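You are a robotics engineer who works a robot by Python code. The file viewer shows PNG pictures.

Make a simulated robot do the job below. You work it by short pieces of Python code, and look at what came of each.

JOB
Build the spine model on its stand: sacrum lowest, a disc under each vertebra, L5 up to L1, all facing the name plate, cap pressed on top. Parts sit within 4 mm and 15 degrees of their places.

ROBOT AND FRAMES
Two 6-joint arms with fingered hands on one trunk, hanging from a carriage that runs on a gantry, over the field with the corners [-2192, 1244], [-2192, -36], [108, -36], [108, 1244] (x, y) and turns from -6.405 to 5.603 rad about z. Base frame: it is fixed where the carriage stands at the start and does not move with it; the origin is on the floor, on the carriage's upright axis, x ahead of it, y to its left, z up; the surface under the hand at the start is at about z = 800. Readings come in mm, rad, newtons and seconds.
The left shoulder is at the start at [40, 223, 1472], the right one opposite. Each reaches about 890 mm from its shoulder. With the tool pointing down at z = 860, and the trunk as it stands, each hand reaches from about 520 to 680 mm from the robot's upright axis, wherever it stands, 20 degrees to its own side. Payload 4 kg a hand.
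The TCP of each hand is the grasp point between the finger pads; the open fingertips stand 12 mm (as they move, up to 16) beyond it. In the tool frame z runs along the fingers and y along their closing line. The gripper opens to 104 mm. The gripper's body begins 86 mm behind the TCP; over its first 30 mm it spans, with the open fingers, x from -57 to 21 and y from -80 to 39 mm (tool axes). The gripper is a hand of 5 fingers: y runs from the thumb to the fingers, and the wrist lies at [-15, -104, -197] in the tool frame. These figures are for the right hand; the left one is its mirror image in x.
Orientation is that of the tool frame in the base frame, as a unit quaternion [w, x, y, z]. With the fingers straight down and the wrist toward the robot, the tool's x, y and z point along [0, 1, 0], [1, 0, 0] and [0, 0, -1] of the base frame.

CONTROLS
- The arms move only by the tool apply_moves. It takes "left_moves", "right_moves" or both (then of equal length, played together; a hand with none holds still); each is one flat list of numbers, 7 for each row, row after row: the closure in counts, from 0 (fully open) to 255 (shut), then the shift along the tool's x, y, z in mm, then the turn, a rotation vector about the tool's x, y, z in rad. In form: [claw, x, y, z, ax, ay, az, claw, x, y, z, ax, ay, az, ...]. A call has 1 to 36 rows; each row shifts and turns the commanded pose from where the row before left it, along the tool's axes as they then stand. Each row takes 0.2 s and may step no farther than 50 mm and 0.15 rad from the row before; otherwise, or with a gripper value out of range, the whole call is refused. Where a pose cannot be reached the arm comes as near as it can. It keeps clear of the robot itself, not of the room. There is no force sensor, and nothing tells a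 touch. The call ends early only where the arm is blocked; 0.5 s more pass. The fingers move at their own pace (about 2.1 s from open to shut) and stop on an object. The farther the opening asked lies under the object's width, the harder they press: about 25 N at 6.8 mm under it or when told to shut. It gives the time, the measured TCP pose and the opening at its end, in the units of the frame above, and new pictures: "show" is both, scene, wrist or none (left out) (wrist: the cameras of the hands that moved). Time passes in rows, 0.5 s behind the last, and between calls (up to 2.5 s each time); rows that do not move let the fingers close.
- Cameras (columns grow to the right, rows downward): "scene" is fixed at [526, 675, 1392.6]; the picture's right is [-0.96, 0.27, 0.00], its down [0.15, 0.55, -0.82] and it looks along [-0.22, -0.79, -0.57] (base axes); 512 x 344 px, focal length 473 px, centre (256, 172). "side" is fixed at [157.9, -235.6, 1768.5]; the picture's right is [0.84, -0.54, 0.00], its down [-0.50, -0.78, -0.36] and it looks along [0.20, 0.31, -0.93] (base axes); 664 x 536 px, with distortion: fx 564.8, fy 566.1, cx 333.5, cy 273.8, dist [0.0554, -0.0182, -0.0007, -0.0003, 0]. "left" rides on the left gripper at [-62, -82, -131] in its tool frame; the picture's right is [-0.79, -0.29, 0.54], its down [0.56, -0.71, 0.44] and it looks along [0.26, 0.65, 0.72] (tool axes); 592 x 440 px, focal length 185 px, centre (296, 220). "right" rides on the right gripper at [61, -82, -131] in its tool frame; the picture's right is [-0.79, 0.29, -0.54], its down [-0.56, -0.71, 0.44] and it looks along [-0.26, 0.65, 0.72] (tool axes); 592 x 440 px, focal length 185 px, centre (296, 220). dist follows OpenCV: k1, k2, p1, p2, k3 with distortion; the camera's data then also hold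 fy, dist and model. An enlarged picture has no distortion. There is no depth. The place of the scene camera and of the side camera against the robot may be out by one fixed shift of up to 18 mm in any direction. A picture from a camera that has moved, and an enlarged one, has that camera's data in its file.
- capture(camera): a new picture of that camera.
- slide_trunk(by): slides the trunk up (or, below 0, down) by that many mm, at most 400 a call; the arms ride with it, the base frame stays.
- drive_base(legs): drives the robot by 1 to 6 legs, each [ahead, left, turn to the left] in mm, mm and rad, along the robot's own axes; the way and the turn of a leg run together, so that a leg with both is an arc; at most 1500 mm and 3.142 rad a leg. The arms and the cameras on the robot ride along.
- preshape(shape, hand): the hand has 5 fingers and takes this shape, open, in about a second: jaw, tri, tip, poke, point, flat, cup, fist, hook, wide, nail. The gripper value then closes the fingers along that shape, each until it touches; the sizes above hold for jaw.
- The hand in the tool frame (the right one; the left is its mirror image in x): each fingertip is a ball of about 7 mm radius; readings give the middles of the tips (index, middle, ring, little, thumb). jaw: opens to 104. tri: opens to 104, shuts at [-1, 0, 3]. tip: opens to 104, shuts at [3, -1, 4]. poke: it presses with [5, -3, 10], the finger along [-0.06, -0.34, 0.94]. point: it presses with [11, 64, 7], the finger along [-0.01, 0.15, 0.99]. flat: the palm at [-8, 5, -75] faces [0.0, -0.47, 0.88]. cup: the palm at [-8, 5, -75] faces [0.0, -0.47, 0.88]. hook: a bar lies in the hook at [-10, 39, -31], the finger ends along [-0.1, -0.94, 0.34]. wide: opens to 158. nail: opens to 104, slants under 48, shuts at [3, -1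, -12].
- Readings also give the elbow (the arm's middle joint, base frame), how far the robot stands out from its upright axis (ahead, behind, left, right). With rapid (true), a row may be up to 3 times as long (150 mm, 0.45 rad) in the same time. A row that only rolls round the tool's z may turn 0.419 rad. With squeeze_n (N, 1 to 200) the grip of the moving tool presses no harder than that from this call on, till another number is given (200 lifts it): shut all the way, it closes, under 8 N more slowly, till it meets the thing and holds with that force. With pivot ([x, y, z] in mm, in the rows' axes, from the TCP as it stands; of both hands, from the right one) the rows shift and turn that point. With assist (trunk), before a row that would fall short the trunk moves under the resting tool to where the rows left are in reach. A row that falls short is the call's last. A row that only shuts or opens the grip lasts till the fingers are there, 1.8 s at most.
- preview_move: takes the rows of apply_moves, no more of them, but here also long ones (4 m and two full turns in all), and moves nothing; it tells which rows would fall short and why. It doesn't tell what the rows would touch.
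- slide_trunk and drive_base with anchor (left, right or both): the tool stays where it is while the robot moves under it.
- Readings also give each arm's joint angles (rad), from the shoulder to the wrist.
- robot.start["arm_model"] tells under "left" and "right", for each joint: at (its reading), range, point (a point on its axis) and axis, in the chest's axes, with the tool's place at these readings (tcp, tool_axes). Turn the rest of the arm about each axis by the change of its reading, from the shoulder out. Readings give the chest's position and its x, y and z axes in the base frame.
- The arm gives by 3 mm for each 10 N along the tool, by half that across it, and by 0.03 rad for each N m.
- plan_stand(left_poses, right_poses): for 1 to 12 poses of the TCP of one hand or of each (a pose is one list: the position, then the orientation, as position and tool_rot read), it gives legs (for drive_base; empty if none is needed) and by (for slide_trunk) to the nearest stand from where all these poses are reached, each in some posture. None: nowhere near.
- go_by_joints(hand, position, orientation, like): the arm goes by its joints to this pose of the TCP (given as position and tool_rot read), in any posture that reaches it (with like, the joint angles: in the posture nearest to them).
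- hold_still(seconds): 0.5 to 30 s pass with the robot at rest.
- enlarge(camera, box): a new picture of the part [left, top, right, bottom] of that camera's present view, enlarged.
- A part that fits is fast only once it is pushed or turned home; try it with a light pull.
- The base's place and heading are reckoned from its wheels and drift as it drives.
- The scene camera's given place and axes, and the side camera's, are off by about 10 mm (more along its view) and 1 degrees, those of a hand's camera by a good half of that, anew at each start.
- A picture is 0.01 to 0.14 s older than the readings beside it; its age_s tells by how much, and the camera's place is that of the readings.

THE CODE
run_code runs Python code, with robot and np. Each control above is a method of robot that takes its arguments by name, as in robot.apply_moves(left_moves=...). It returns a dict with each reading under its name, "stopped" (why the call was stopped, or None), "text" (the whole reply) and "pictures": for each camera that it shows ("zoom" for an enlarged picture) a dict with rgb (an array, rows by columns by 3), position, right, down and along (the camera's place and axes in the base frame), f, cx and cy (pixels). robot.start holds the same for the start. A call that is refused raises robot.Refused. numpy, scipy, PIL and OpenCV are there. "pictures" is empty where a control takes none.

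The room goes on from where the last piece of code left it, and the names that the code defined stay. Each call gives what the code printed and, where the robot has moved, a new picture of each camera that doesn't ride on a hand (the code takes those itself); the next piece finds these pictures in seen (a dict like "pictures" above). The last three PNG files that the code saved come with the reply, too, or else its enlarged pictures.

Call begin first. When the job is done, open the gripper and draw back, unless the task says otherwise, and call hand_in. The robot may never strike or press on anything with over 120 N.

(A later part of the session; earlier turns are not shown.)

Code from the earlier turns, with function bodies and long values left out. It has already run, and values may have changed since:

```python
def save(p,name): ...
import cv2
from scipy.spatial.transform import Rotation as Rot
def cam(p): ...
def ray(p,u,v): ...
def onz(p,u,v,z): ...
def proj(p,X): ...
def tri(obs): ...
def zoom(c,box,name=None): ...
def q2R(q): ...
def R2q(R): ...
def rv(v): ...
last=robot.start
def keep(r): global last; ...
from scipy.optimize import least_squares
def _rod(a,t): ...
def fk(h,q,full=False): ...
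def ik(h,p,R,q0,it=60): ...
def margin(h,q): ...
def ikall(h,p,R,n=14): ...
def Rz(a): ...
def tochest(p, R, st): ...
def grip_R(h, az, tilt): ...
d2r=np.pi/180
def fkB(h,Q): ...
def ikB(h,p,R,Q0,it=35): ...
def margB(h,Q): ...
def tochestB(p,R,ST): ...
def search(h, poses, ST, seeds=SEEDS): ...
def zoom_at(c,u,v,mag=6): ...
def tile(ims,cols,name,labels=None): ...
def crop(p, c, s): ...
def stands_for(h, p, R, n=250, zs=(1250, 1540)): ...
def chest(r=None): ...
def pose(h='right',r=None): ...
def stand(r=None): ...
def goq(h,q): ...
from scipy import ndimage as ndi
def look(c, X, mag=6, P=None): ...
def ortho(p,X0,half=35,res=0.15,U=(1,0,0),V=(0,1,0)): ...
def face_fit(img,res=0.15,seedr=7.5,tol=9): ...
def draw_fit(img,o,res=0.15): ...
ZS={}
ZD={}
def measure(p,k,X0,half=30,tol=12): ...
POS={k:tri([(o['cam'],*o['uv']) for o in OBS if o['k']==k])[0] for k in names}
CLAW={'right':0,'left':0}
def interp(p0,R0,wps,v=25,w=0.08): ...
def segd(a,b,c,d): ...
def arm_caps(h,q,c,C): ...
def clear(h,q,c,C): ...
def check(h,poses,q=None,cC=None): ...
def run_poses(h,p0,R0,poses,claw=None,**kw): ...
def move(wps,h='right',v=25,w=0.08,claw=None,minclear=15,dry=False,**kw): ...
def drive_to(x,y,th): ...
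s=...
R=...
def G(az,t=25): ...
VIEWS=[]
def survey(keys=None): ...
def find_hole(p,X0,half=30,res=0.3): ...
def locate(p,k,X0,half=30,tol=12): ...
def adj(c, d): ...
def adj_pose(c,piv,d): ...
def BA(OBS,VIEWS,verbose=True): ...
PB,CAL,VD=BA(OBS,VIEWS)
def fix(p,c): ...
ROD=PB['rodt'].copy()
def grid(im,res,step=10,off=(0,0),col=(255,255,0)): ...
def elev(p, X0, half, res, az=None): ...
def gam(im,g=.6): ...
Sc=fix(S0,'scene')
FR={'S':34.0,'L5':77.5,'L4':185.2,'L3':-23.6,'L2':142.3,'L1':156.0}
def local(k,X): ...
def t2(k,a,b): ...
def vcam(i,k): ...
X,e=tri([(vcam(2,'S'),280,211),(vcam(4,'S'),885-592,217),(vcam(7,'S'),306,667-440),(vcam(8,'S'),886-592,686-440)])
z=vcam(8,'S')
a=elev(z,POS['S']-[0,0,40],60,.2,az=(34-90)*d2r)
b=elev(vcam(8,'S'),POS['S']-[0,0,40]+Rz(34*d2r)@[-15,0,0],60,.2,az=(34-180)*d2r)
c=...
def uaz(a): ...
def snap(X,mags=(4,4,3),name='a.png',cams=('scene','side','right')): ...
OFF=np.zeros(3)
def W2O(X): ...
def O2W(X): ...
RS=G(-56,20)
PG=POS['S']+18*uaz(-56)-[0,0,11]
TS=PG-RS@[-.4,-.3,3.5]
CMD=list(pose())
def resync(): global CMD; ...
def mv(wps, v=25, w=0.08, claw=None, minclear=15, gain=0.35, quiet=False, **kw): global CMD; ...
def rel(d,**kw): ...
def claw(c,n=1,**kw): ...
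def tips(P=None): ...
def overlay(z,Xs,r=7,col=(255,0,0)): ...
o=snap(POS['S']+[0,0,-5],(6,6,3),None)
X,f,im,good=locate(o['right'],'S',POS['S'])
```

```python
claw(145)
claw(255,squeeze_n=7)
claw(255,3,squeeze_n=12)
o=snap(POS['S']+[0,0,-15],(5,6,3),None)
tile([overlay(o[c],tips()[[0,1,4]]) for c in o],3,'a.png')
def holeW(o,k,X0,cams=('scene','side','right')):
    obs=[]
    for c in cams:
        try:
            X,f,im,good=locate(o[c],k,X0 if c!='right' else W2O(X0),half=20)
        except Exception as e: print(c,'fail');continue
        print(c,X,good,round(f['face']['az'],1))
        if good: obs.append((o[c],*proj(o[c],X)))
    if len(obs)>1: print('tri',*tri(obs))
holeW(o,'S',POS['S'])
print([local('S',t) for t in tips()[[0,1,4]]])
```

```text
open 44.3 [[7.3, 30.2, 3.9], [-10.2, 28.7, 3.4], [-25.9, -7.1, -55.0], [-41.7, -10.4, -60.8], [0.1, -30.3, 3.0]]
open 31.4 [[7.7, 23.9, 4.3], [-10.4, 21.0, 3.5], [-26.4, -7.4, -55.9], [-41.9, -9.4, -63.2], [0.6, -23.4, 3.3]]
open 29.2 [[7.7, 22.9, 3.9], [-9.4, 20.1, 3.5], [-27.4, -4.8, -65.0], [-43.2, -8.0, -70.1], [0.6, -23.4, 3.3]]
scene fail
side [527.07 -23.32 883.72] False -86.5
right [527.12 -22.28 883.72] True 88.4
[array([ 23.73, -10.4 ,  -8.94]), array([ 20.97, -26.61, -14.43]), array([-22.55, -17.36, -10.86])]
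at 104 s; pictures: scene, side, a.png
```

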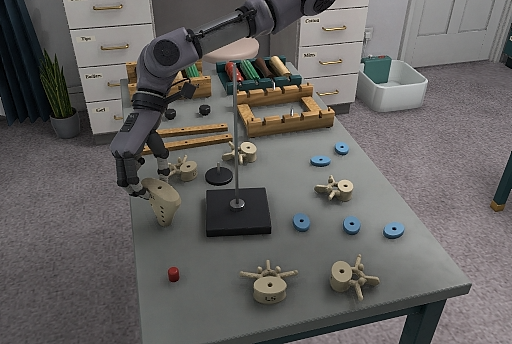

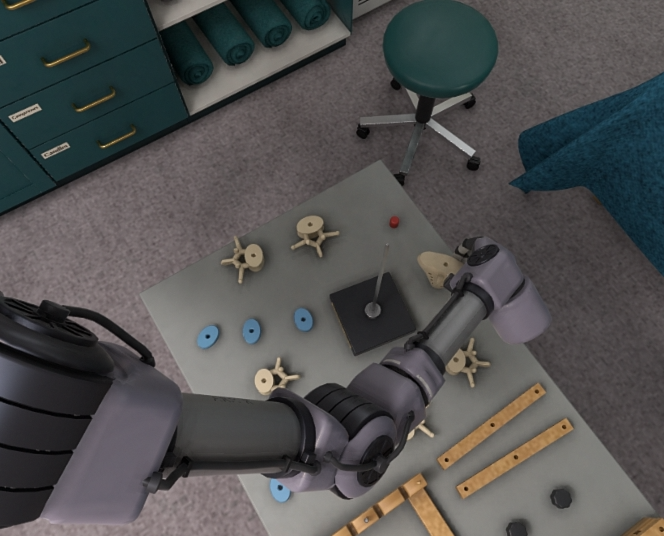

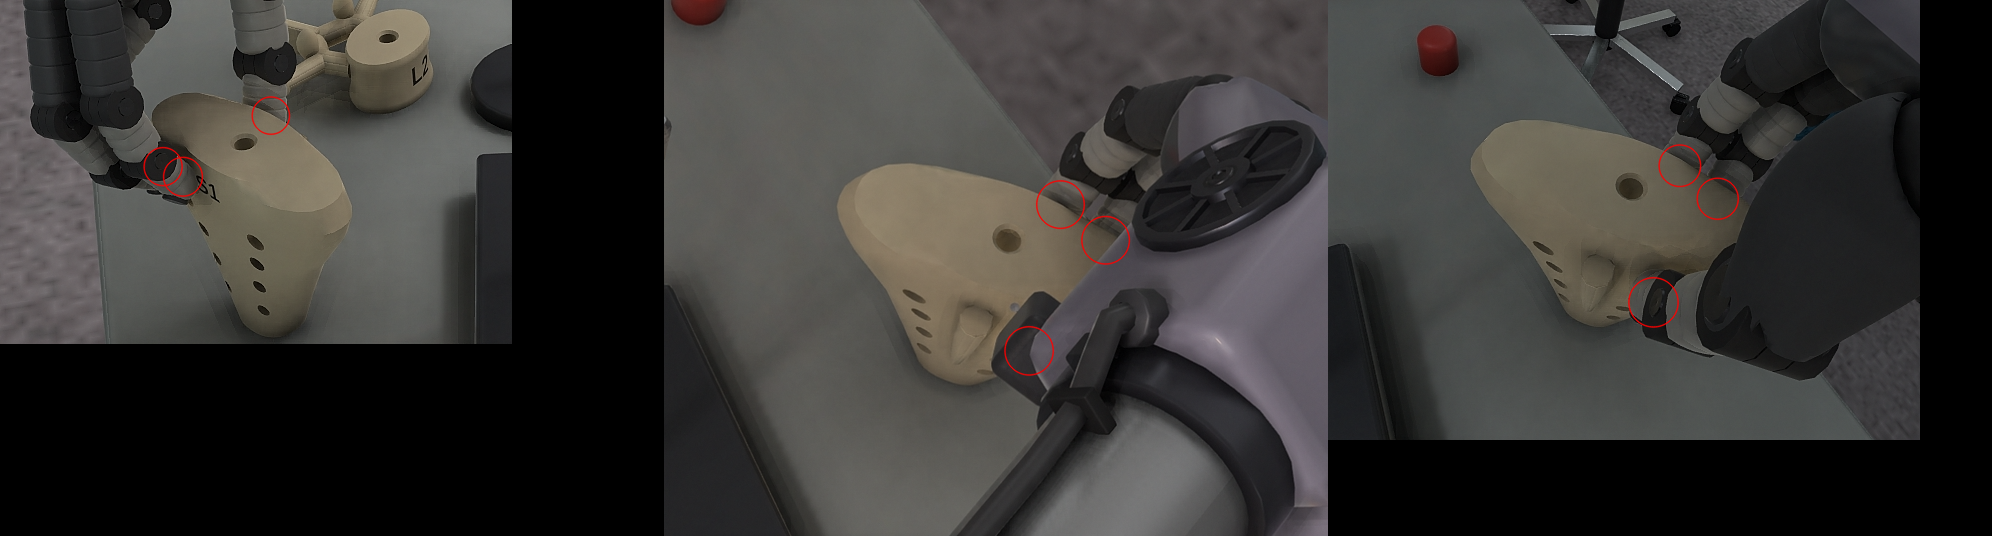

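```python
rel([0,0,10],v=4);rel([0,0,50],v=10)
o=snap(POS['S']+[0,0,25],(5,6,3),None)
tile([ZS['S']['rgb'],o['scene']['rgb'],ZD['S']['rgb'],o['right']['rgb']],2,'a.png')
def blobs(p,thr=0.72,amin=12,amax=900):
    g=cv2.GaussianBlur(p['rgb'].astype(np.float32).mean(2),(0,0),.8)
    bg=cv2.morphologyEx(g,cv2.MORPH_CLOSE,cv2.getStructuringElement(cv2.MORPH_ELLIPSE,(25,25)))
    rgb=cv2.morphologyEx(p['rgb'],cv2.MORPH_CLOSE,np.ones((21,21),np.uint8)).astype(float)
    m=(g<thr*bg)&(rgb[...,0]-rgb[...,2]>12);lab,n=ndi.label(m);out=[]
    for i in range(1,n+1):
        yy,xx=np.nonzero(lab==i)
        if amin<len(xx)<amax: out.append((xx.mean()+.5,yy.mean()+.5,len(xx)))
    return np.array(out)
for nm,p in (('scene0',ZS['S']),('side0',ZD['S']),('v8',VIEWS[8]['Z']['S']),('v2',VIEWS[2]['Z']['S'])): print(nm,blobs(p).round(1).tolist())
```

```text
at [536.5 -40.8 884.6] err [ 0.1 -0.3 -1.2] rot [ 1. -2.  3.] open 30.1 mg 0.92 cz 1462.0
at [537.3 -40.  935.1] err [ 0.9  0.6 -0.3] rot [ 1. -2.  2.] open 30.1 mg 0.94 cz 1462.0
scene0 [[387.3, 5.9, 120.0], [412.6, 18.1, 89.0], [371.5, 24.2, 147.0], [368.0, 55.0, 653.0], [317.5, 45.1, 16.0], [426.2, 50.7, 234.0], [314.6, 76.6, 366.0], [469.2, 83.3, 80.0], [379.2, 93.0, 60.0], [457.6, 98.0, 107.0], [419.1, 135.9, 497.0], [262.7, 172.2, 348.0], [209.0, 220.4, 129.0], [222.6, 230.4, 85.0], [191.6, 237.1, 101.0], [210.0, 274.8, 77.0], [270.2, 290.6, 207.0], [225.1, 311.5, 65.0], [271.4, 317.3, 157.0], [271.0, 341.5, 52.0], [235.8, 341.7, 13.0]]
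side0 [[59.2, 16.6, 31.0], [36.8, 35.6, 242.0], [335.3, 268.1, 420.0], [240.1, 318.8, 86.0], [294.0, 331.4, 33.0], [246.2, 335.1, 41.0], [320.0, 348.4, 110.0], [249.5, 351.5, 29.0], [361.5, 369.1, 94.0], [341.7, 375.1, 55.0], [323.7, 383.0, 32.0]]
v8 [[340.1, 20.5, 29.0], [358.0, 51.5, 282.0], [366.4, 194.6, 431.0], [278.5, 216.1, 43.0], [341.7, 315.7, 138.0], [333.5, 326.3, 76.0], [327.5, 340.5, 67.0], [321.2, 353.5, 30.0]]
v2 [[267.4, 149.0, 34.0], [345.0, 188.9, 394.0], [287.2, 197.9, 19.0], [293.5, 222.9, 59.0], [282.5, 245.5, 13.0], [305.3, 269.9, 38.0]]
at 106 s; pictures: scene, side, a.png
```

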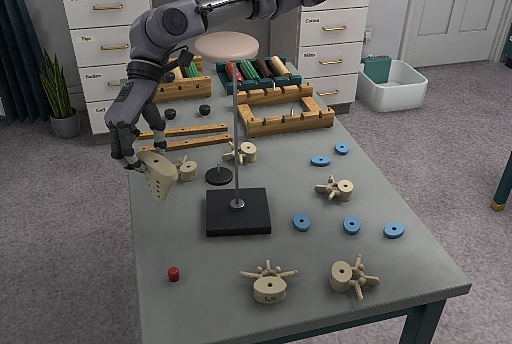

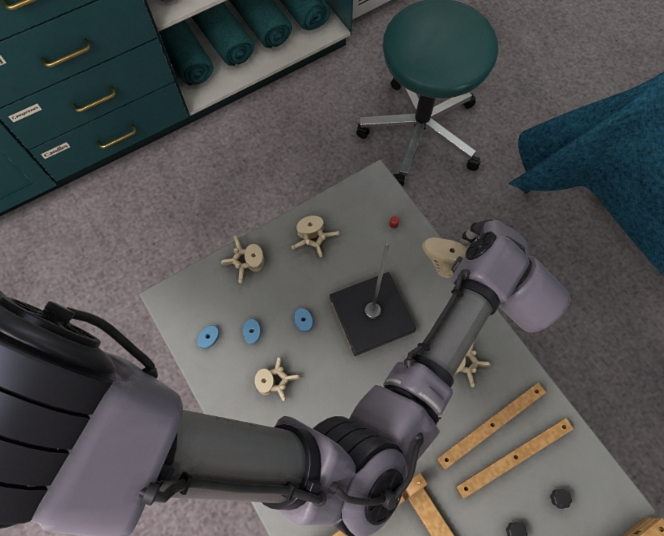

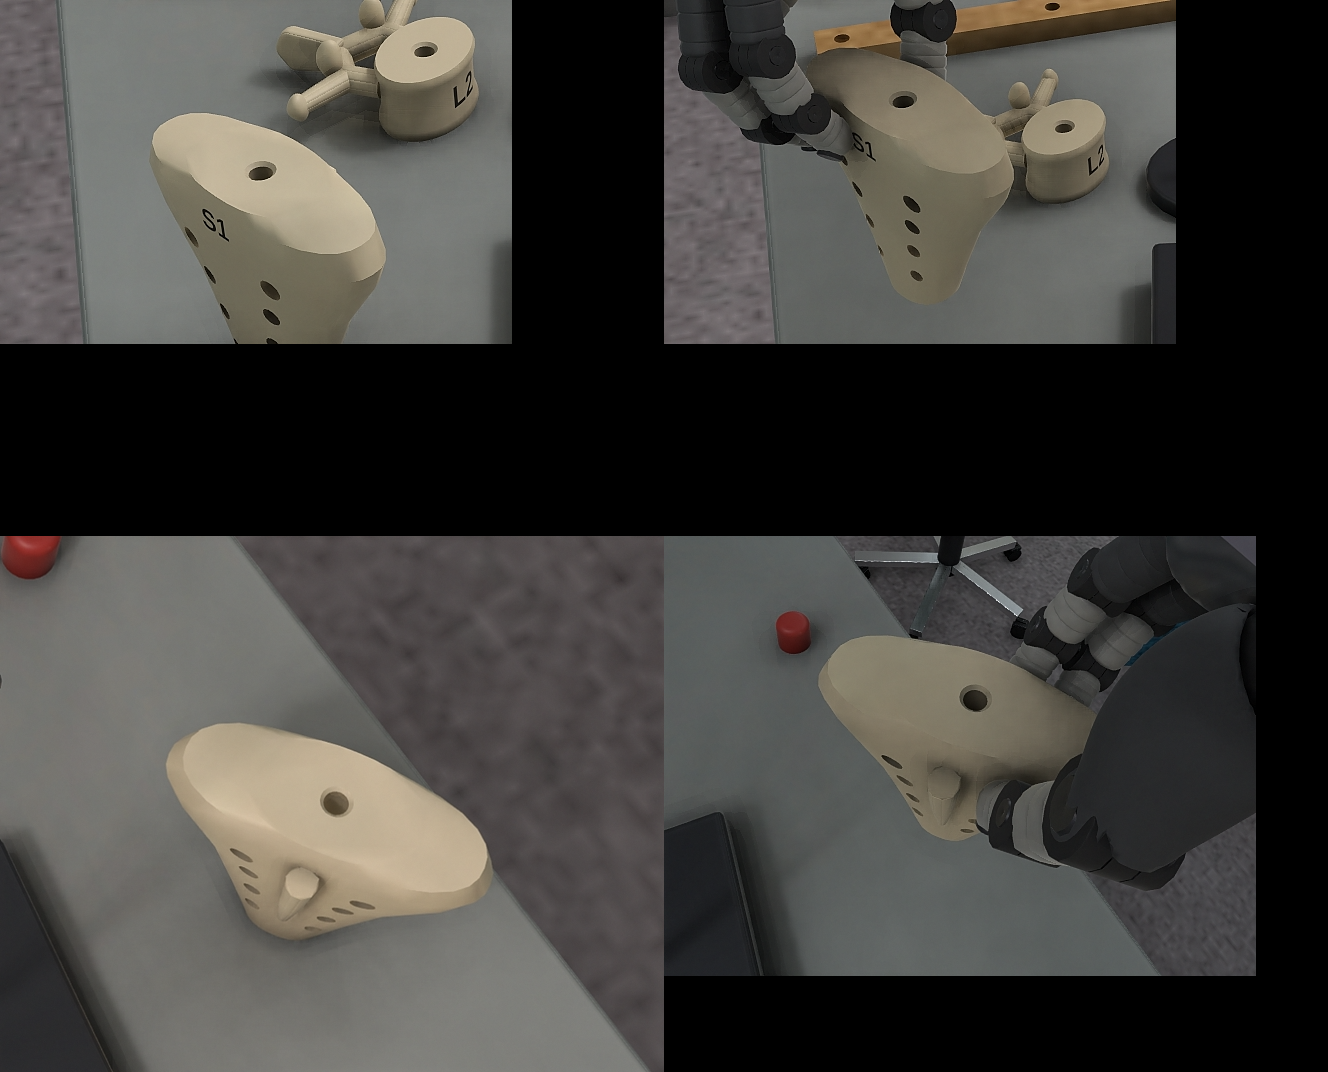

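```python
def refine(p,uv,r=9):
    g=p['rgb'].astype(np.float32).mean(2);u,v=uv
    for it in range(3):
        x0,y0=int(u),int(v);yy,xx=np.mgrid[max(y0-r-4,0):min(y0+r+5,g.shape[0]),max(x0-r-4,0):min(x0+r+5,g.shape[1])];w=g[yy,xx]
        bg=np.percentile(w,65);mn=w[np.hypot(xx+.5-u,yy+.5-v)<4].min();m=w<(bg+mn)/2
        lab,n=ndi.label(m);d=np.where(m,np.hypot(xx+.5-u,yy+.5-v),1e9);m=lab==lab.ravel()[d.argmin()]
        u,v=xx[m].mean()+.5,yy[m].mean()+.5
    return np.array([u,v])
sd=fix(ZD['S'],'side');sc=fix(ZS['S'],'scene');v8=vcam(8,'S')
# name: (index, side sign); b = back marks, f = front marks
ob0=[(sd,'b',i,1,uv) for i,uv in enumerate([(241,319),(246.5,335),(250,352),(251.5,367)])]+[(sd,'b',i,-1,uv) for i,uv in enumerate([(361.5,369),(342,375),(325,383),(312,393)])]
ob0+=[(v8,'b',i,-1,uv) for i,uv in enumerate([(341.7,315.7),(333.5,326.3),(327.5,340.5),(321.2,353.5)])]
ob0+=[(sc,'f',i,1,uv) for i,uv in enumerate([(270.2,290.6),(271.4,317.3)])]+[(sc,'f',i,-1,uv) for i,uv in enumerate([(191.6,237.1),(210,274.8),(225.1,311.5)])]
ob1=[(o['scene'],'f',i,1,(u-664,v)) for i,(u,v) in enumerate([(911.5,204),(912,227),(913.5,251),(916,275.5)])]+[(o['scene'],'f',i+1,-1,(u-664,v)) for i,(u,v) in enumerate([(857.5,189),(870,220),(880,250)])]
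ob1+=[(o['right'],'b',i,1,(u-664,v-536)) for i,(u,v) in enumerate([(891,761.5),(904.5,780),(912,797),(916.5,812.5)])]+[(o['right'],'b',3,-1,(967-664,830.5-536))]
ob0=[(*a[:4],refine(a[0],a[4])) for a in ob0];ob1=[(*a[:4],refine(a[0],a[4])) for a in ob1]
hole1=[]
for c in ('scene','right'):
    Xg=tri([(o['scene'],903-664,100),(o['right'],975-664,698-536)])[0]
    X,f,im=measure(o[c],'S',Xg,14,tol=14);hole1.append((o[c],proj(o[c],X)));print(c,X,f['hole'])
def resm(p,X,uv): return (proj(p,X)-uv)/p['f']*((X-p['position'])@p['along'])
RS0=Rz(FR['S']*d2r)
def LM(x,t,i,s):
    a=x[(0 if t=='b' else 12)+3*i:][:3];return a*[1,s,1]
def f_(x):
    out=[resm(p,POS['S']+RS0@LM(x,t,i,s),uv) for p,t,i,s,uv in ob0]
    R1=rv(x[27:30])@RS0;out+=[resm(p,x[24:27]+R1@LM(x,t,i,s),uv) for p,t,i,s,uv in ob1]+[resm(p,x[24:27],uv) for p,uv in hole1]
    return np.r_[np.ravel(out),0.5*(x[2:12:3]-x[14:24:3])]
x0=np.r_[np.ravel([[-14,15,-28-12*i] for i in range(4)]),np.ravel([[12,15,-28-12*i] for i in range(4)]),Xg,0,0,0]
s=least_squares(f_,x0);SL=s.x[:24].copy();print(SL.reshape(-1,3));print('hole',s.x[24:27],'rot deg local',RS0.T@s.x[27:30]/d2r,'rms',np.sqrt((s.fun**2).mean()))
HS=(s.x[24:27].copy(),rv(s.x[27:30])@RS0)
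p,R=CMD;INH=(R.T@(HS[0]-p),R.T@HS[1]);print(INH)
```

```text
Traceback (most recent call last):
  File "code26", line 21, in <module>
    X,f,im=measure(o[c],'S',Xg,14,tol=14);hole1.append((o[c],proj(o[c],X)));print(c,X,f['hole'])
           ~~~~~~~^^^^^^^^^^^^^^^^^^^^^^^
  File "code13", line 5, in measure
    e=o['hole'] if k=='S' else o['face']
      ~^^^^^^^^
KeyError: 'hole'
at 106 s; pictures: none, as the robot has not moved
```

```python
def samp(img,uv): 
    return np.stack([ndi.map_coordinates(img[...,c],[uv[...,1]-.5,uv[...,0]-.5],order=1,mode='nearest') for c in range(3)],-1)
def edge_pts(p,X,R,a,b,rng_=1.5,n=90,first=None,zoff=0.):
    # edge points near the ellipse (a along local x, b along local y) in the plane of pose (X,R)
    img=cv2.GaussianBlur(p['rgb'].astype(np.float32),(0,0),.7)
    t=np.linspace(0,2*np.pi,n,endpoint=False);E=np.c_[a*np.cos(t),b*np.sin(t),zoff+0*t];N=np.c_[b*np.cos(t),a*np.sin(t),0*t];N/=np.linalg.norm(N,axis=1)[:,None]
    s=np.arange(-rng_,rng_+.01,.05);Pw=X+(E[:,None]+N[:,None]*s[None,:,None])@R.T
    uv=proj(p,Pw.reshape(-1,3)).reshape(n,len(s),2);C=samp(img,uv)
    g=np.linalg.norm(ndi.gaussian_filter1d(C,2,axis=1,order=1,mode='nearest'),axis=2)/.05
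    out=[]
    for i in range(n):
        pk=[j for j in range(2,len(s)-2) if g[i,j]>=g[i,j-1] and g[i,j]>g[i,j+1] and g[i,j]>max(10,.22*g[i].max())]
        if not pk: continue
        j=pk[-1] if first=='out' else pk[0] if first=='in' else max(pk,key=lambda j:g[i,j])
        out.append(uv[i,j])
    return np.array(out)
def backproj(p,uv,X,R):
    x=(uv[:,0]-p['cx'])/p['f'];y=(uv[:,1]-p['cy'])/p['f'];d=p['along']+x[:,None]*p['right']+y[:,None]*p['down']
    n=R[:,2];t=((X-p['position'])@n)/(d@n);return (p['position']+d*t[:,None]-X)@R
def fit_rim(p,X,R=np.eye(3),r0=4.75):
    X=np.array(X,float)
    for rg in (1.6,1.0,.7):
        uv=edge_pts(p,X,R,r0,r0,rg,60,'out');q=backproj(p,uv,X,R)[:,:2]
        s=least_squares(lambda c:np.hypot(*(q-c).T)-r0,[0,0],loss='cauchy',f_scale=.2);X=X+R@[*s.x,0]
    return X,float(np.mean(np.abs(s.fun)<.25)*len(uv)/60),uv
def show_fit(p,X,R,uv,ells,half=None,sc=2):
    c=proj(p,X);hs=int((half or 14)*p['f']/((X-p['position'])@p['along']));q=crop(p,c,min(2*hs,p['rgb'].shape[0]));k=400/q['rgb'].shape[0]
    im=cv2.resize(q['rgb'],None,fx=k,fy=k,interpolation=cv2.INTER_CUBIC);t=np.linspace(0,2*np.pi,48)
    for a,b,z in ells:
        for u,v in proj(q,X+np.c_[a*np.cos(t),b*np.sin(t),z+0*t]@R.T)*k: cv2.circle(im,(int(u),int(v)),1,(255,0,0),-1)
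    return im
hole1=[];ims=[]
for c,uv in (('scene',(903-664,100)),('right',(975-664,698-536))):
    X,ql,e=fit_rim(o[c],onz(o[c],*uv,Xg[2]));hole1.append((o[c],proj(o[c],X)));print(c,X,ql);ims.append(show_fit(o[c],X,np.eye(3),e,[(4.75,4.75,0)]))
tile(ims,2,'a.png')
def resm(p,X,uv): return (proj(p,X)-uv)/p['f']*((X-p['position'])@p['along'])
RS0=Rz(FR['S']*d2r)
def LM(x,t,i,s):
    a=x[(0 if t=='b' else 12)+3*i:][:3];return a*[1,s,1]
def f_(x):
    out=[resm(p,POS['S']+RS0@LM(x,t,i,s),uv) for p,t,i,s,uv in ob0]
    R1=rv(x[27:30])@RS0;out+=[resm(p,x[24:27]+R1@LM(x,t,i,s)+(x[30:33] if p is o['right'] else 0),uv) for p,t,i,s,uv in ob1]+[resm(p,x[24:27]+(x[30:33] if p is o['right'] else 0),uv) for p,uv in hole1]
    return np.r_[np.ravel(out),0.5*(x[2:12:3]-x[14:24:3]),x[30:33]*.2]
x0=np.r_[np.ravel([[-14,15,-28-12*i] for i in range(4)]),np.ravel([[12,15,-28-12*i] for i in range(4)]),Xg,np.zeros(6)]
s=least_squares(f_,x0);SL=s.x[:24].copy();print(SL.reshape(-1,3));print('hole',s.x[24:27],'rot deg local',RS0.T@s.x[27:30]/d2r,'rms',np.sqrt((s.fun**2).mean()),s.x[30:33])
HS=(s.x[24:27].copy(),rv(s.x[27:30])@RS0)
p,R=CMD;INH=(R.T@(HS[0]-p),R.T@HS[1]);print(INH)
```

```text
scene [527.13 -23.3  942.34] 0.6333333333333333
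right [526.34 -22.26 942.34] 0.8833333333333333
[[-15.68  19.07 -26.45]
 [-13.94  15.03 -40.39]
 [-12.42  12.01 -54.78]
 [-12.22  10.48 -67.58]
 [ 15.93  19.19 -26.44]
 [ 13.92  14.99 -40.66]
 [ 12.41  12.01 -54.68]
 [ 11.11  10.15 -68.28]]
hole [526.88 -22.3  942.56] rot deg local [-3.33  1.34  0.8 ] rms 0.41370425455796145 [-0.09  0.3  -1.14]
(array([21.74,  2.04,  0.18]), array([[ 0.  ,  0.92,  0.4 ],
       [ 1.  , -0.01,  0.03],
       [ 0.03,  0.4 , -0.92]]))
at 106 s; pictures: a.png
```

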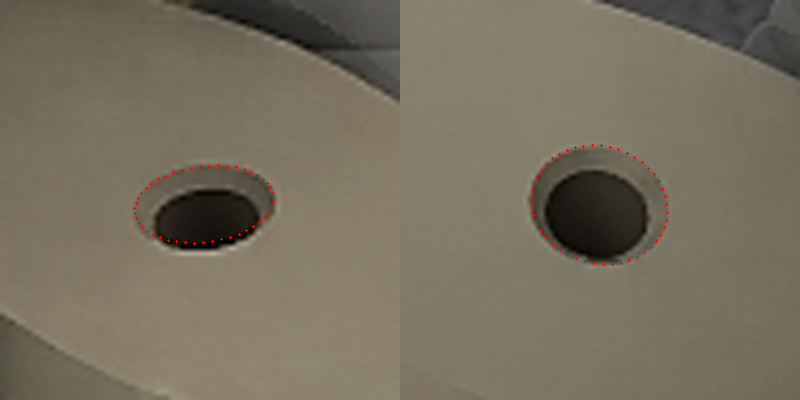

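```python
SLM=np.array([[15.9,19.15,-26.5],[13.93,15,-40.5],[12.4,12,-54.7],[11.2,10.15,-68.3]])
SMK=np.array([a*[sx,sy,1] for a in SLM for sx in (1,-1) for sy in (1,-1)])
def tool_for(X,Rp):
    # tool pose (odometry frame) that puts the held part at world pose (X,Rp)
    Ro=Rz(OFF[2])@Rp@INH[1].T;return W2O(X)-Ro@INH[0],Ro
def part_now():
    p,R=CMD;return O2W(p+R@INH[0]),Rz(-OFF[2])@R@INH[1]
def camW(c):
    q=dict(c);q['position']=O2W(c['position'])
    for a in('right','down','along'): q[a]=Rz(-OFF[2])@c[a]
    return q
def sac_pose(o,X,R,cams=('scene','right'),name='a.png'):
    for rnd in range(2):
        obs=[];ims=[]
        for c in cams:
            p=o[c] if c!='right' else camW(o[c]);B=blobs(p,0.8,10,900);im=p['rgb'].copy()
            d=R.T@(p['position']-X)
            for m in SMK:
                if m[0]*d[0]<0 or len(B)==0: continue
                uv=proj(p,X+R@m);j=np.hypot(*(B[:,:2]-uv).T).argmin();mm=p['f']/((X-p['position'])@p['along'])
                if np.hypot(*(B[j,:2]-uv))<(4 if rnd==0 else 1.3)*mm and B[j,2]<45*mm*mm:
                    w=refine(p,B[j,:2],int(3*mm));obs.append((p,c,m,w));cv2.circle(im,(int(w[0]),int(w[1])),2,(0,255,0),-1)
            Xh,ql,e=fit_rim(p,X,R)
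            if ql>.45: obs.append((p,c,np.zeros(3),proj(p,Xh)));cv2.circle(im,tuple(int(t) for t in proj(p,Xh)),2,(0,255,0),-1)
            ims.append((p,im))
        def f(x): return np.r_[np.ravel([resm(p,X+x[:3]+rv(x[3:6])@R@m+(x[6:] if c=='right' else 0),uv) for p,c,m,uv in obs]),x[6:]*.25]
        s=least_squares(f,np.zeros(9),loss='soft_l1',f_scale=.3);X=X+s.x[:3];R=rv(s.x[3:6])@R
    for p,im in ims:
        for Y,col in ((X-85*R[:,2],(255,0,0)),(ROD,(0,255,255))): cv2.drawMarker(im,tuple(int(t) for t in proj(p,Y)),col,cv2.MARKER_CROSS,12)
    tile([im for p,im in ims],3,name)
    print('n',[sum(c==cc for _,cc,_,_ in obs) for c in cams],'rms',round(float(np.sqrt((s.fun**2).mean())),2),'top-rod',X-ROD,'bottom-rod',X-85*R[:,2]-ROD,'lean deg',R[:2,2]/d2r,'yaw',round(np.degrees(np.arctan2(R[1,0],R[0,0])),1),'cam shift',s.x[6:])
    return X,R
def set_inh(X,R):
    global INH
    p,Rt=CMD;INH=(Rt.T@(W2O(X)-p),Rt.T@Rz(OFF[2])@R)
claw(255,2,squeeze_n=18)
wps=[tool_for([527,-22,1220],Rz(34*d2r)),tool_for([470,-12,1220],Rz(64*d2r)),tool_for(ROD+[0,0,85+20],Rz(93*d2r))]
mv(wps,v=20,w=.06)
X,R=part_now();o=snap(X-[0,0,45],(3,4,3),'b.png')
X,R=sac_pose(o,X,R)
```

```text
open 28.0 [[7.1, 21.5, 4.2], [-10.4, 20.4, 2.7], [-26.8, -3.5, -66.2], [-43.6, -7.2, -71.3], [-2.1, -21.9, 2.6]]
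at [ 407.3  -12.2 1207.1] err [-0.4  0.2 -0.5] rot [ 2. -6. -8.] open 27.3 mg 0.31 cz 1462.1
n [8, 7] rms 1.18 top-rod [  0.7   -0.82 104.79] bottom-rod [ 2.71 -0.73 19.81] lean deg [-1.36 -0.06] yaw 92.5 cam shift [-0.43 -0.07  1.13]
at 113 s; pictures: scene, side, b.png, a.png
```

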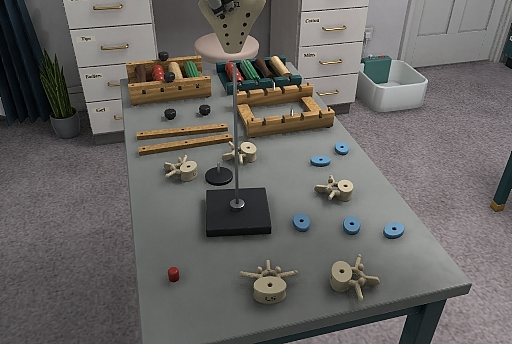

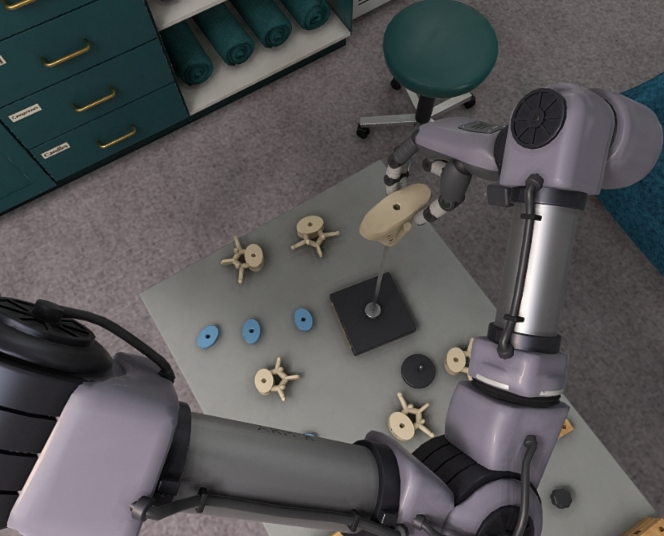

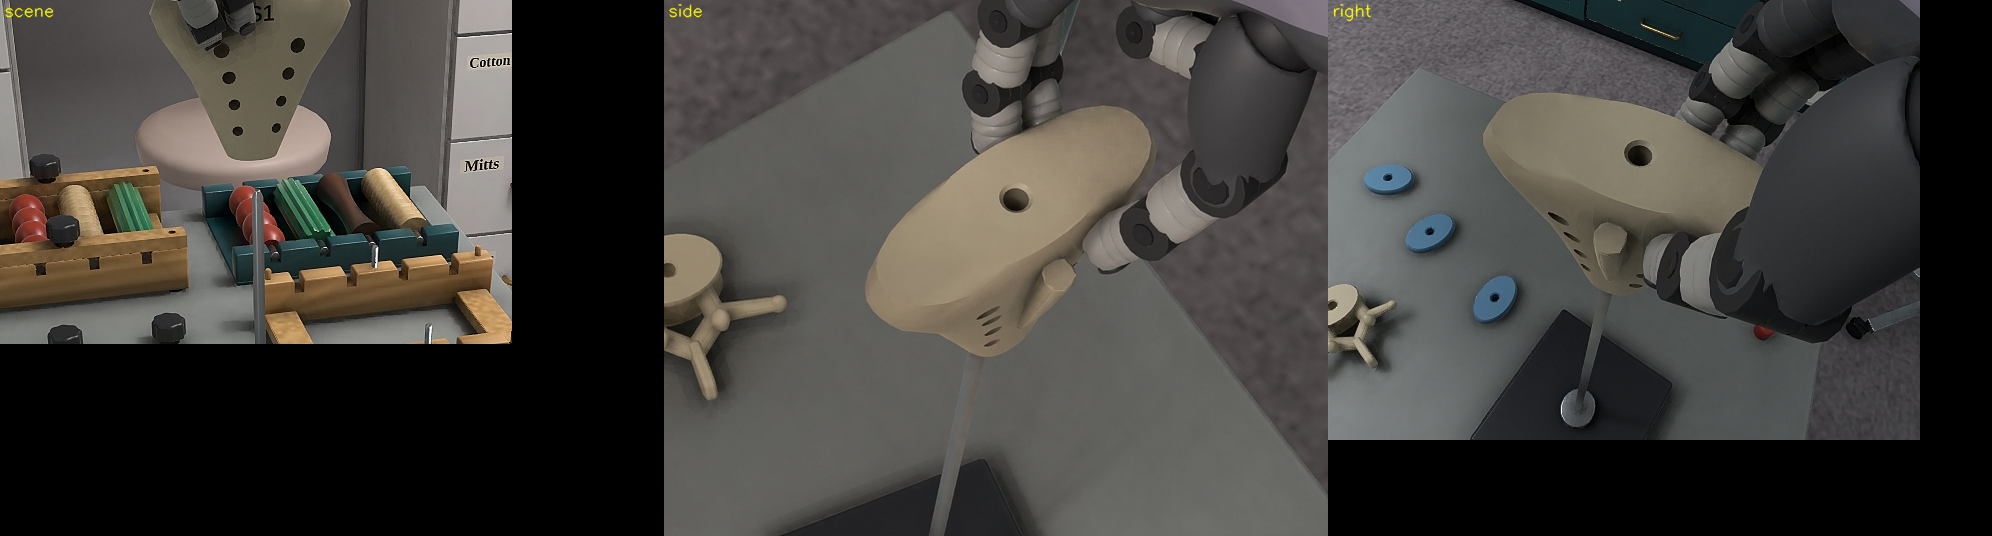

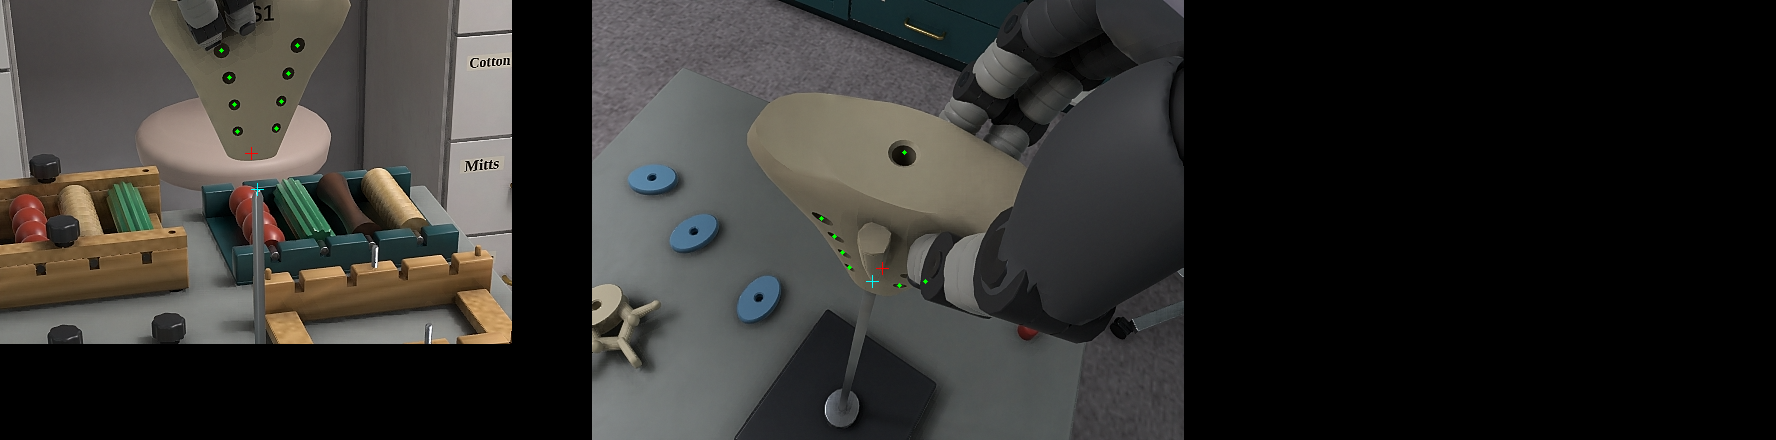

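```python
def sac_pose(o,X,R,cams=('scene','side','right'),name='a.png'):
    for rnd in range(3):
        obs=[];ims=[]
        for c in cams:
            p=o[c] if c!='right' else camW(o[c]);B=blobs(p,0.85,10,900);im=p['rgb'].copy()
            d=R.T@(p['position']-X)
            for m in SMK:
                if m[0]*d[0]<0 or len(B)==0: continue
                uv=proj(p,X+R@m);j=np.hypot(*(B[:,:2]-uv).T).argmin();mm=p['f']/((X-p['position'])@p['along'])
                if np.hypot(*(B[j,:2]-uv))<(3 if rnd==0 or c=='right' else 1.3)*mm and B[j,2]<45*mm*mm:
                    w=refine(p,B[j,:2],int(3*mm))
                    if np.hypot(*(w-B[j,:2]))<mm*.8: obs.append((p,c,m,w));cv2.circle(im,(int(w[0]),int(w[1])),2,(0,255,0),-1)
            u0=proj(p,X)
            if c!='scene' and 20<u0[0]<im.shape[1]-20 and 20<u0[1]<im.shape[0]-20:
                Xh,sc_=find_hole(p,X,16,.2);Xh,ql,e=fit_rim(p,Xh,R)
                if ql>.45: obs.append((p,c,np.zeros(3),proj(p,Xh)));cv2.circle(im,tuple(int(t) for t in proj(p,Xh)),2,(0,255,0),-1)
            ims.append((p,im))
        def f(x): return np.r_[np.ravel([resm(p,X+x[:3]+rv(x[3:6])@R@m+(x[6:] if c=='right' else 0),uv) for p,c,m,uv in obs]),x[6:]*.15]
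        s=least_squares(f,np.zeros(9),loss='cauchy',f_scale=.4);X=X+s.x[:3];R=rv(s.x[3:6])@R
    for p,im in ims:
        for Y,col in ((X-85*R[:,2],(255,0,0)),(ROD,(0,255,255))): cv2.drawMarker(im,tuple(int(t) for t in proj(p,Y)),col,cv2.MARKER_CROSS,12)
    if name: tile([im for p,im in ims],3,name)
    print('n',[sum(c==cc for _,cc,_,_ in obs) for c in cams],'rms',round(float(np.sqrt((s.fun**2).mean())),2),'top-rod',X-ROD,'bottom-rod',X-85*R[:,2]-ROD,'lean deg',R[:2,2]/d2r,'yaw',round(np.degrees(np.arctan2(R[1,0],R[0,0])),1),'cam shift',s.x[6:])
    return X,R
X,R=sac_pose(o,X,R);set_inh(X,R)
oc=snap([*ROD[:2],829],(6,6,6),None);ims=[]
for c in oc:
    im=ortho(oc[c],[*ROD[:2],828.7],20,.1);cv2.circle(im,(200,200),140,(255,0,0),1);cv2.circle(im,(200,200),30,(255,0,0),1);ims.append(im)
tile(ims,3,'b.png')
mv([tool_for(ROD+[0,0,85+5],Rz(92.5*d2r))],v=6)
X,R=part_now();o=snap(X-[0,0,50],(4,4,3),None)
X,R=sac_pose(o,X,R)
```

```text
n [8, 5, 5] rms 0.13 top-rod [  0.58  -0.99 104.71] bottom-rod [ 2.5  -1.01 19.73] lean deg [-1.3   0.01] yaw 92.1 cam shift [-0.29  0.38  0.64]
at [ 407.4   -9.8 1192.8] err [0.6 1.4 0.5] rot [-0.  2. -3.] open 26.6 mg 0.29 cz 1462.1
n [7, 5, 5] rms 0.16 top-rod [-0.03  1.39 91.84] bottom-rod [-0.31  1.52  6.84] lean deg [ 0.19 -0.09] yaw 91.3 cam shift [-0.61 -1.81  0.27]
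at 114 s; pictures: scene, side, b.png, a.png
```

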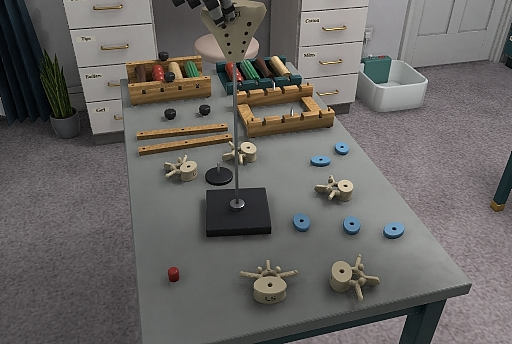

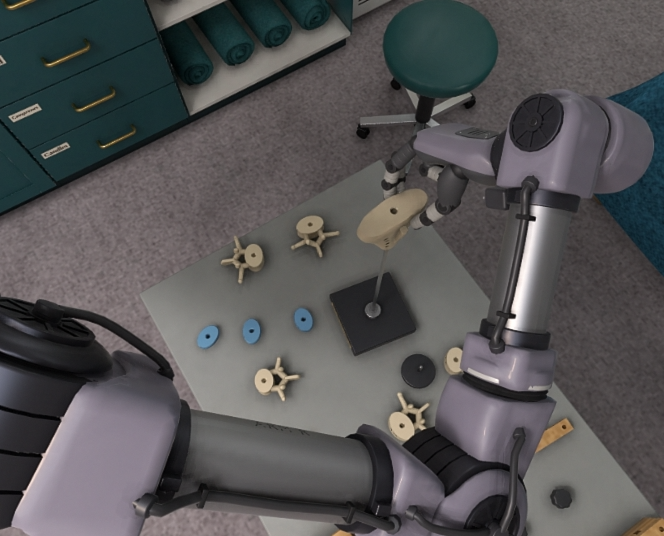

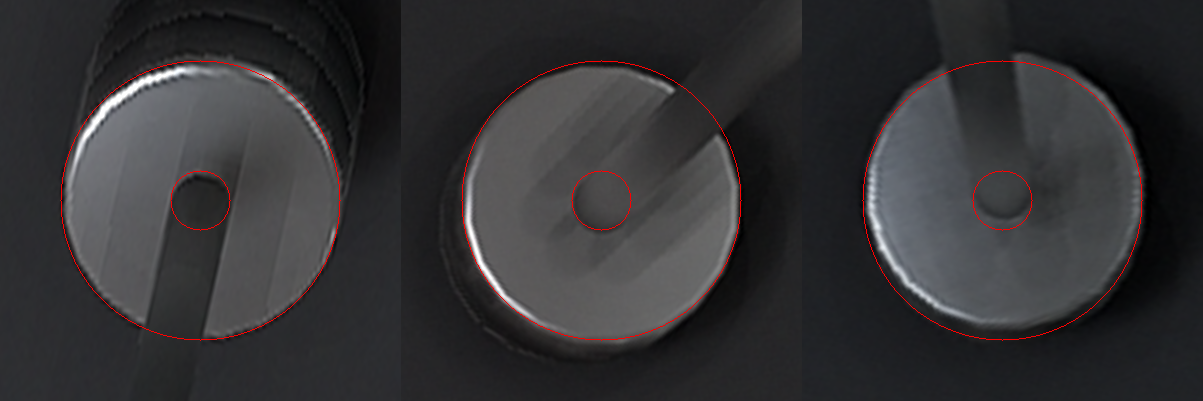

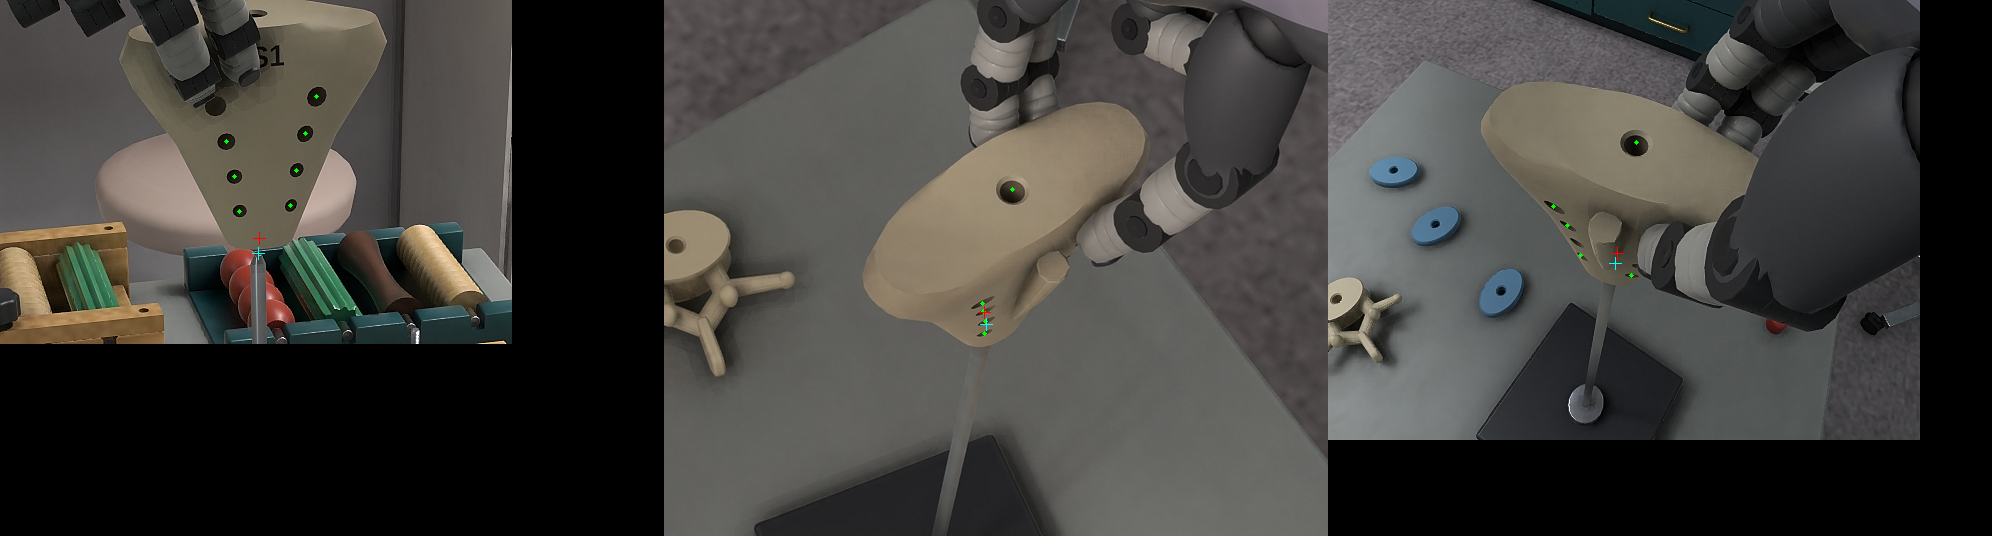

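```python
set_inh(X,R)
mv([tool_for(ROD+[0,0,85+4],Rz(91.3*d2r))],v=3,squeeze_n=13)
X,R=part_now();o=snap(X-[0,0,50],(4,4,3),None)
X,R=sac_pose(o,X,R);set_inh(X,R)
e=X-85*R[:,2]-ROD
if np.hypot(*e[:2])<1.2 and e[2]>1:
    mv([tool_for(ROD+[0,0,85+1.5],Rz(91.3*d2r)),tool_for(ROD+[0,0,85-8],Rz(91.3*d2r))],v=2.5)
    X,R=part_now();o=snap(X-[0,0,50],(4,4,3),None)
    X,R=sac_pose(o,X,R)
```

```text
at [ 406.3  -11.4 1189. ] err [-0.8  0.7 -0.7] rot [ 1.  5. -1.] open 27.5 mg 0.3 cz 1462.0
n [8, 5, 4] rms 0.2 top-rod [ 0.42 -0.16 88.13] bottom-rod [0.91 0.26 3.13] lean deg [-0.33 -0.28] yaw 91.0 cam shift [-0.39 -0.18 -0.29]
at [ 405.9  -11.2 1178.1] err [-0.4  0.5 -0.1] rot [-3. -3.  2.] open 28.0 mg 0.28 cz 1462.1
n [7, 5, 4] rms 0.11 top-rod [ 0.12 -0.88 77.08] bottom-rod [-0.11 -0.53 -7.91] lean deg [ 0.16 -0.24] yaw 91.5 cam shift [-0.74 -0.15  0.09]
at 117 s; pictures: scene, side, a.png
```

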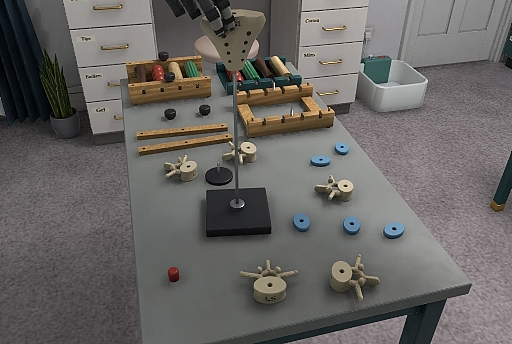

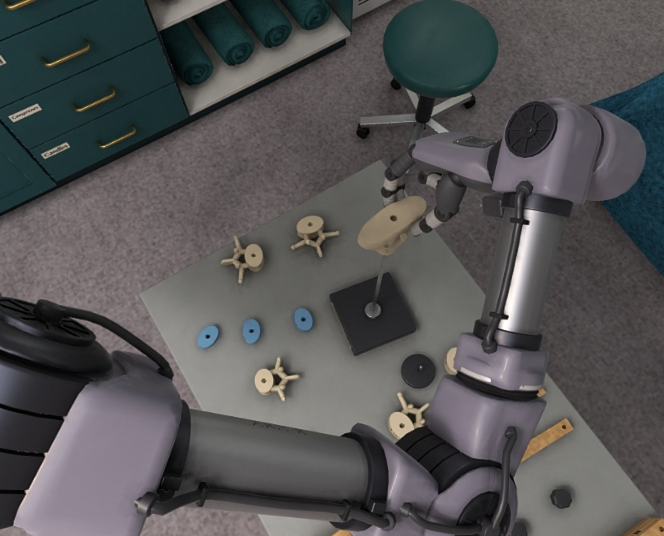

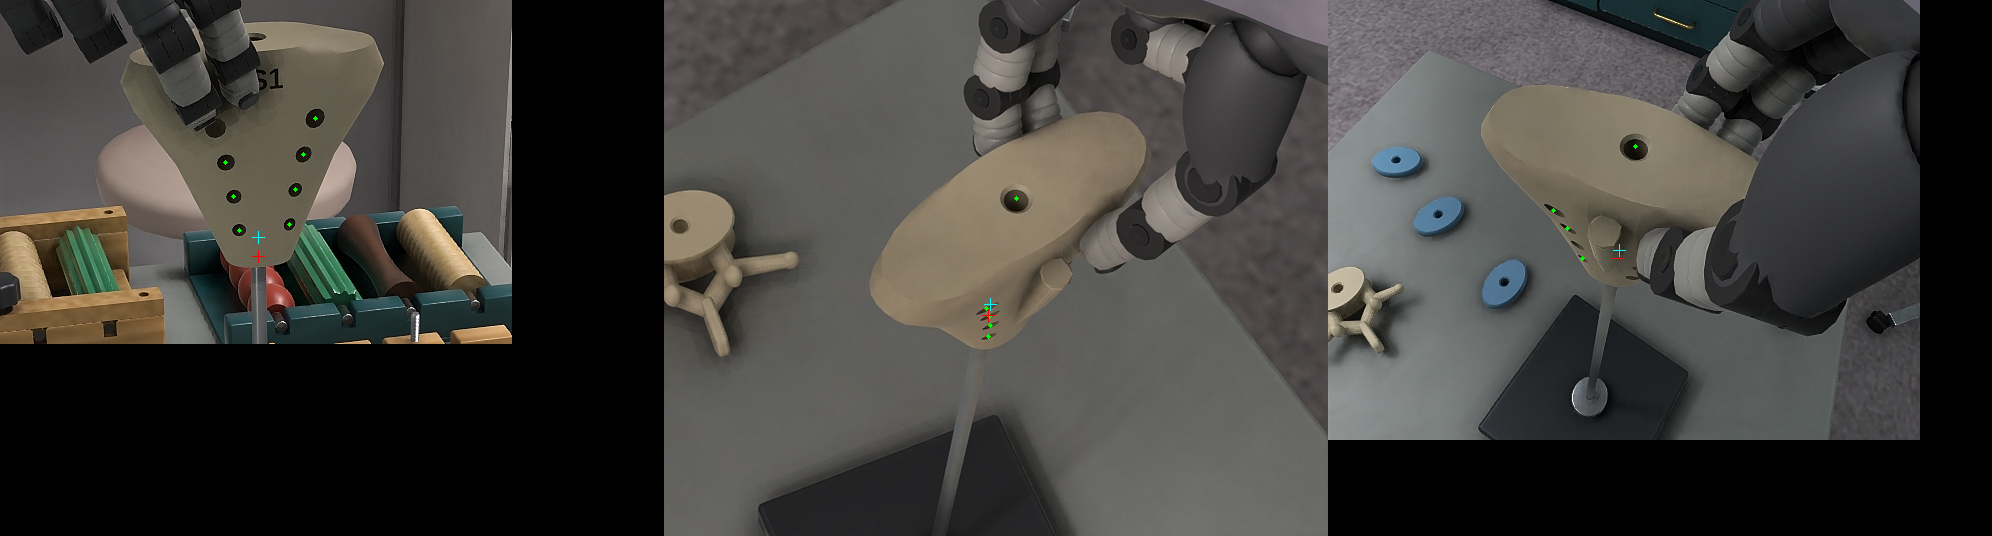

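```python
set_inh(X,R)
pt,Rt=tool_for([*ROD[:2],913.7],Rz(91.3*d2r));print(check('right',interp(*CMD,[(pt,Rt)])))
for dz in (25,35,40):
    rel([0,0,-dz],v=6,gain=0,minclear=-10)
    Xp,Rp=part_now();o=snap(Xp-[0,0,30],(3,4,3),None)
    X,R=sac_pose(o,Xp,Rp);print('slip',X-Xp)
    if abs(X[2]-Xp[2])>2: break
```

```text
{'ok': True, 'margin': 0.29, 's5': 1.63, 'clear': {'upper': 170, 'fore': 31, 'wrist': 57, 'flange': 41, 'cam': 59, 'palm': 21}, 'q': array([ 0.26,  0.45,  0.  ,  1.18,  1.2 , -1.63, -1.12])}
at [ 405.   -10.6 1153.2] err [-1.2  0.9  0. ] rot [-2. -2.  1.] open 27.9 mg 0.29 cz 1462.1
n [7, 5, 5] rms 0.2 top-rod [-0.75 -0.54 51.55] bottom-rod [ -0.33  -0.09 -33.45] lean deg [-0.28 -0.3 ] yaw 91.7 cam shift [ 1.26 -0.98 -0.9 ]
slip [-0.87  0.34 -0.53]
at [ 406.4  -11.4 1117.1] err [ 0.2  0.1 -1.1] rot [-2. -2. -1.] open 27.5 mg 0.29 cz 1462.1
n [7, 5, 5] rms 0.25 top-rod [ 0.06 -0.95 16.6 ] bottom-rod [ -0.91   0.39 -68.38] lean deg [ 0.65 -0.9 ] yaw 91.1 cam shift [ 1.03 -0.04 -0.82]
slip [-0.06 -0.07 -0.48]
at [ 406.6  -11.3 1078.6] err [0.4 0.2 0.4] rot [-2. -2.  1.] open 27.6 mg 0.29 cz 1462.1
n [7, 5, 5] rms 0.21 top-rod [  0.21  -0.66 -22.96] bottom-rod [  -0.02   -0.39 -107.96] lean deg [ 0.15 -0.19] yaw 91.1 cam shift [ 1.05 -0.09 -0.1 ]
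slip [ 0.09  0.22 -0.05]
at 121 s; pictures: scene, side, a.png
```

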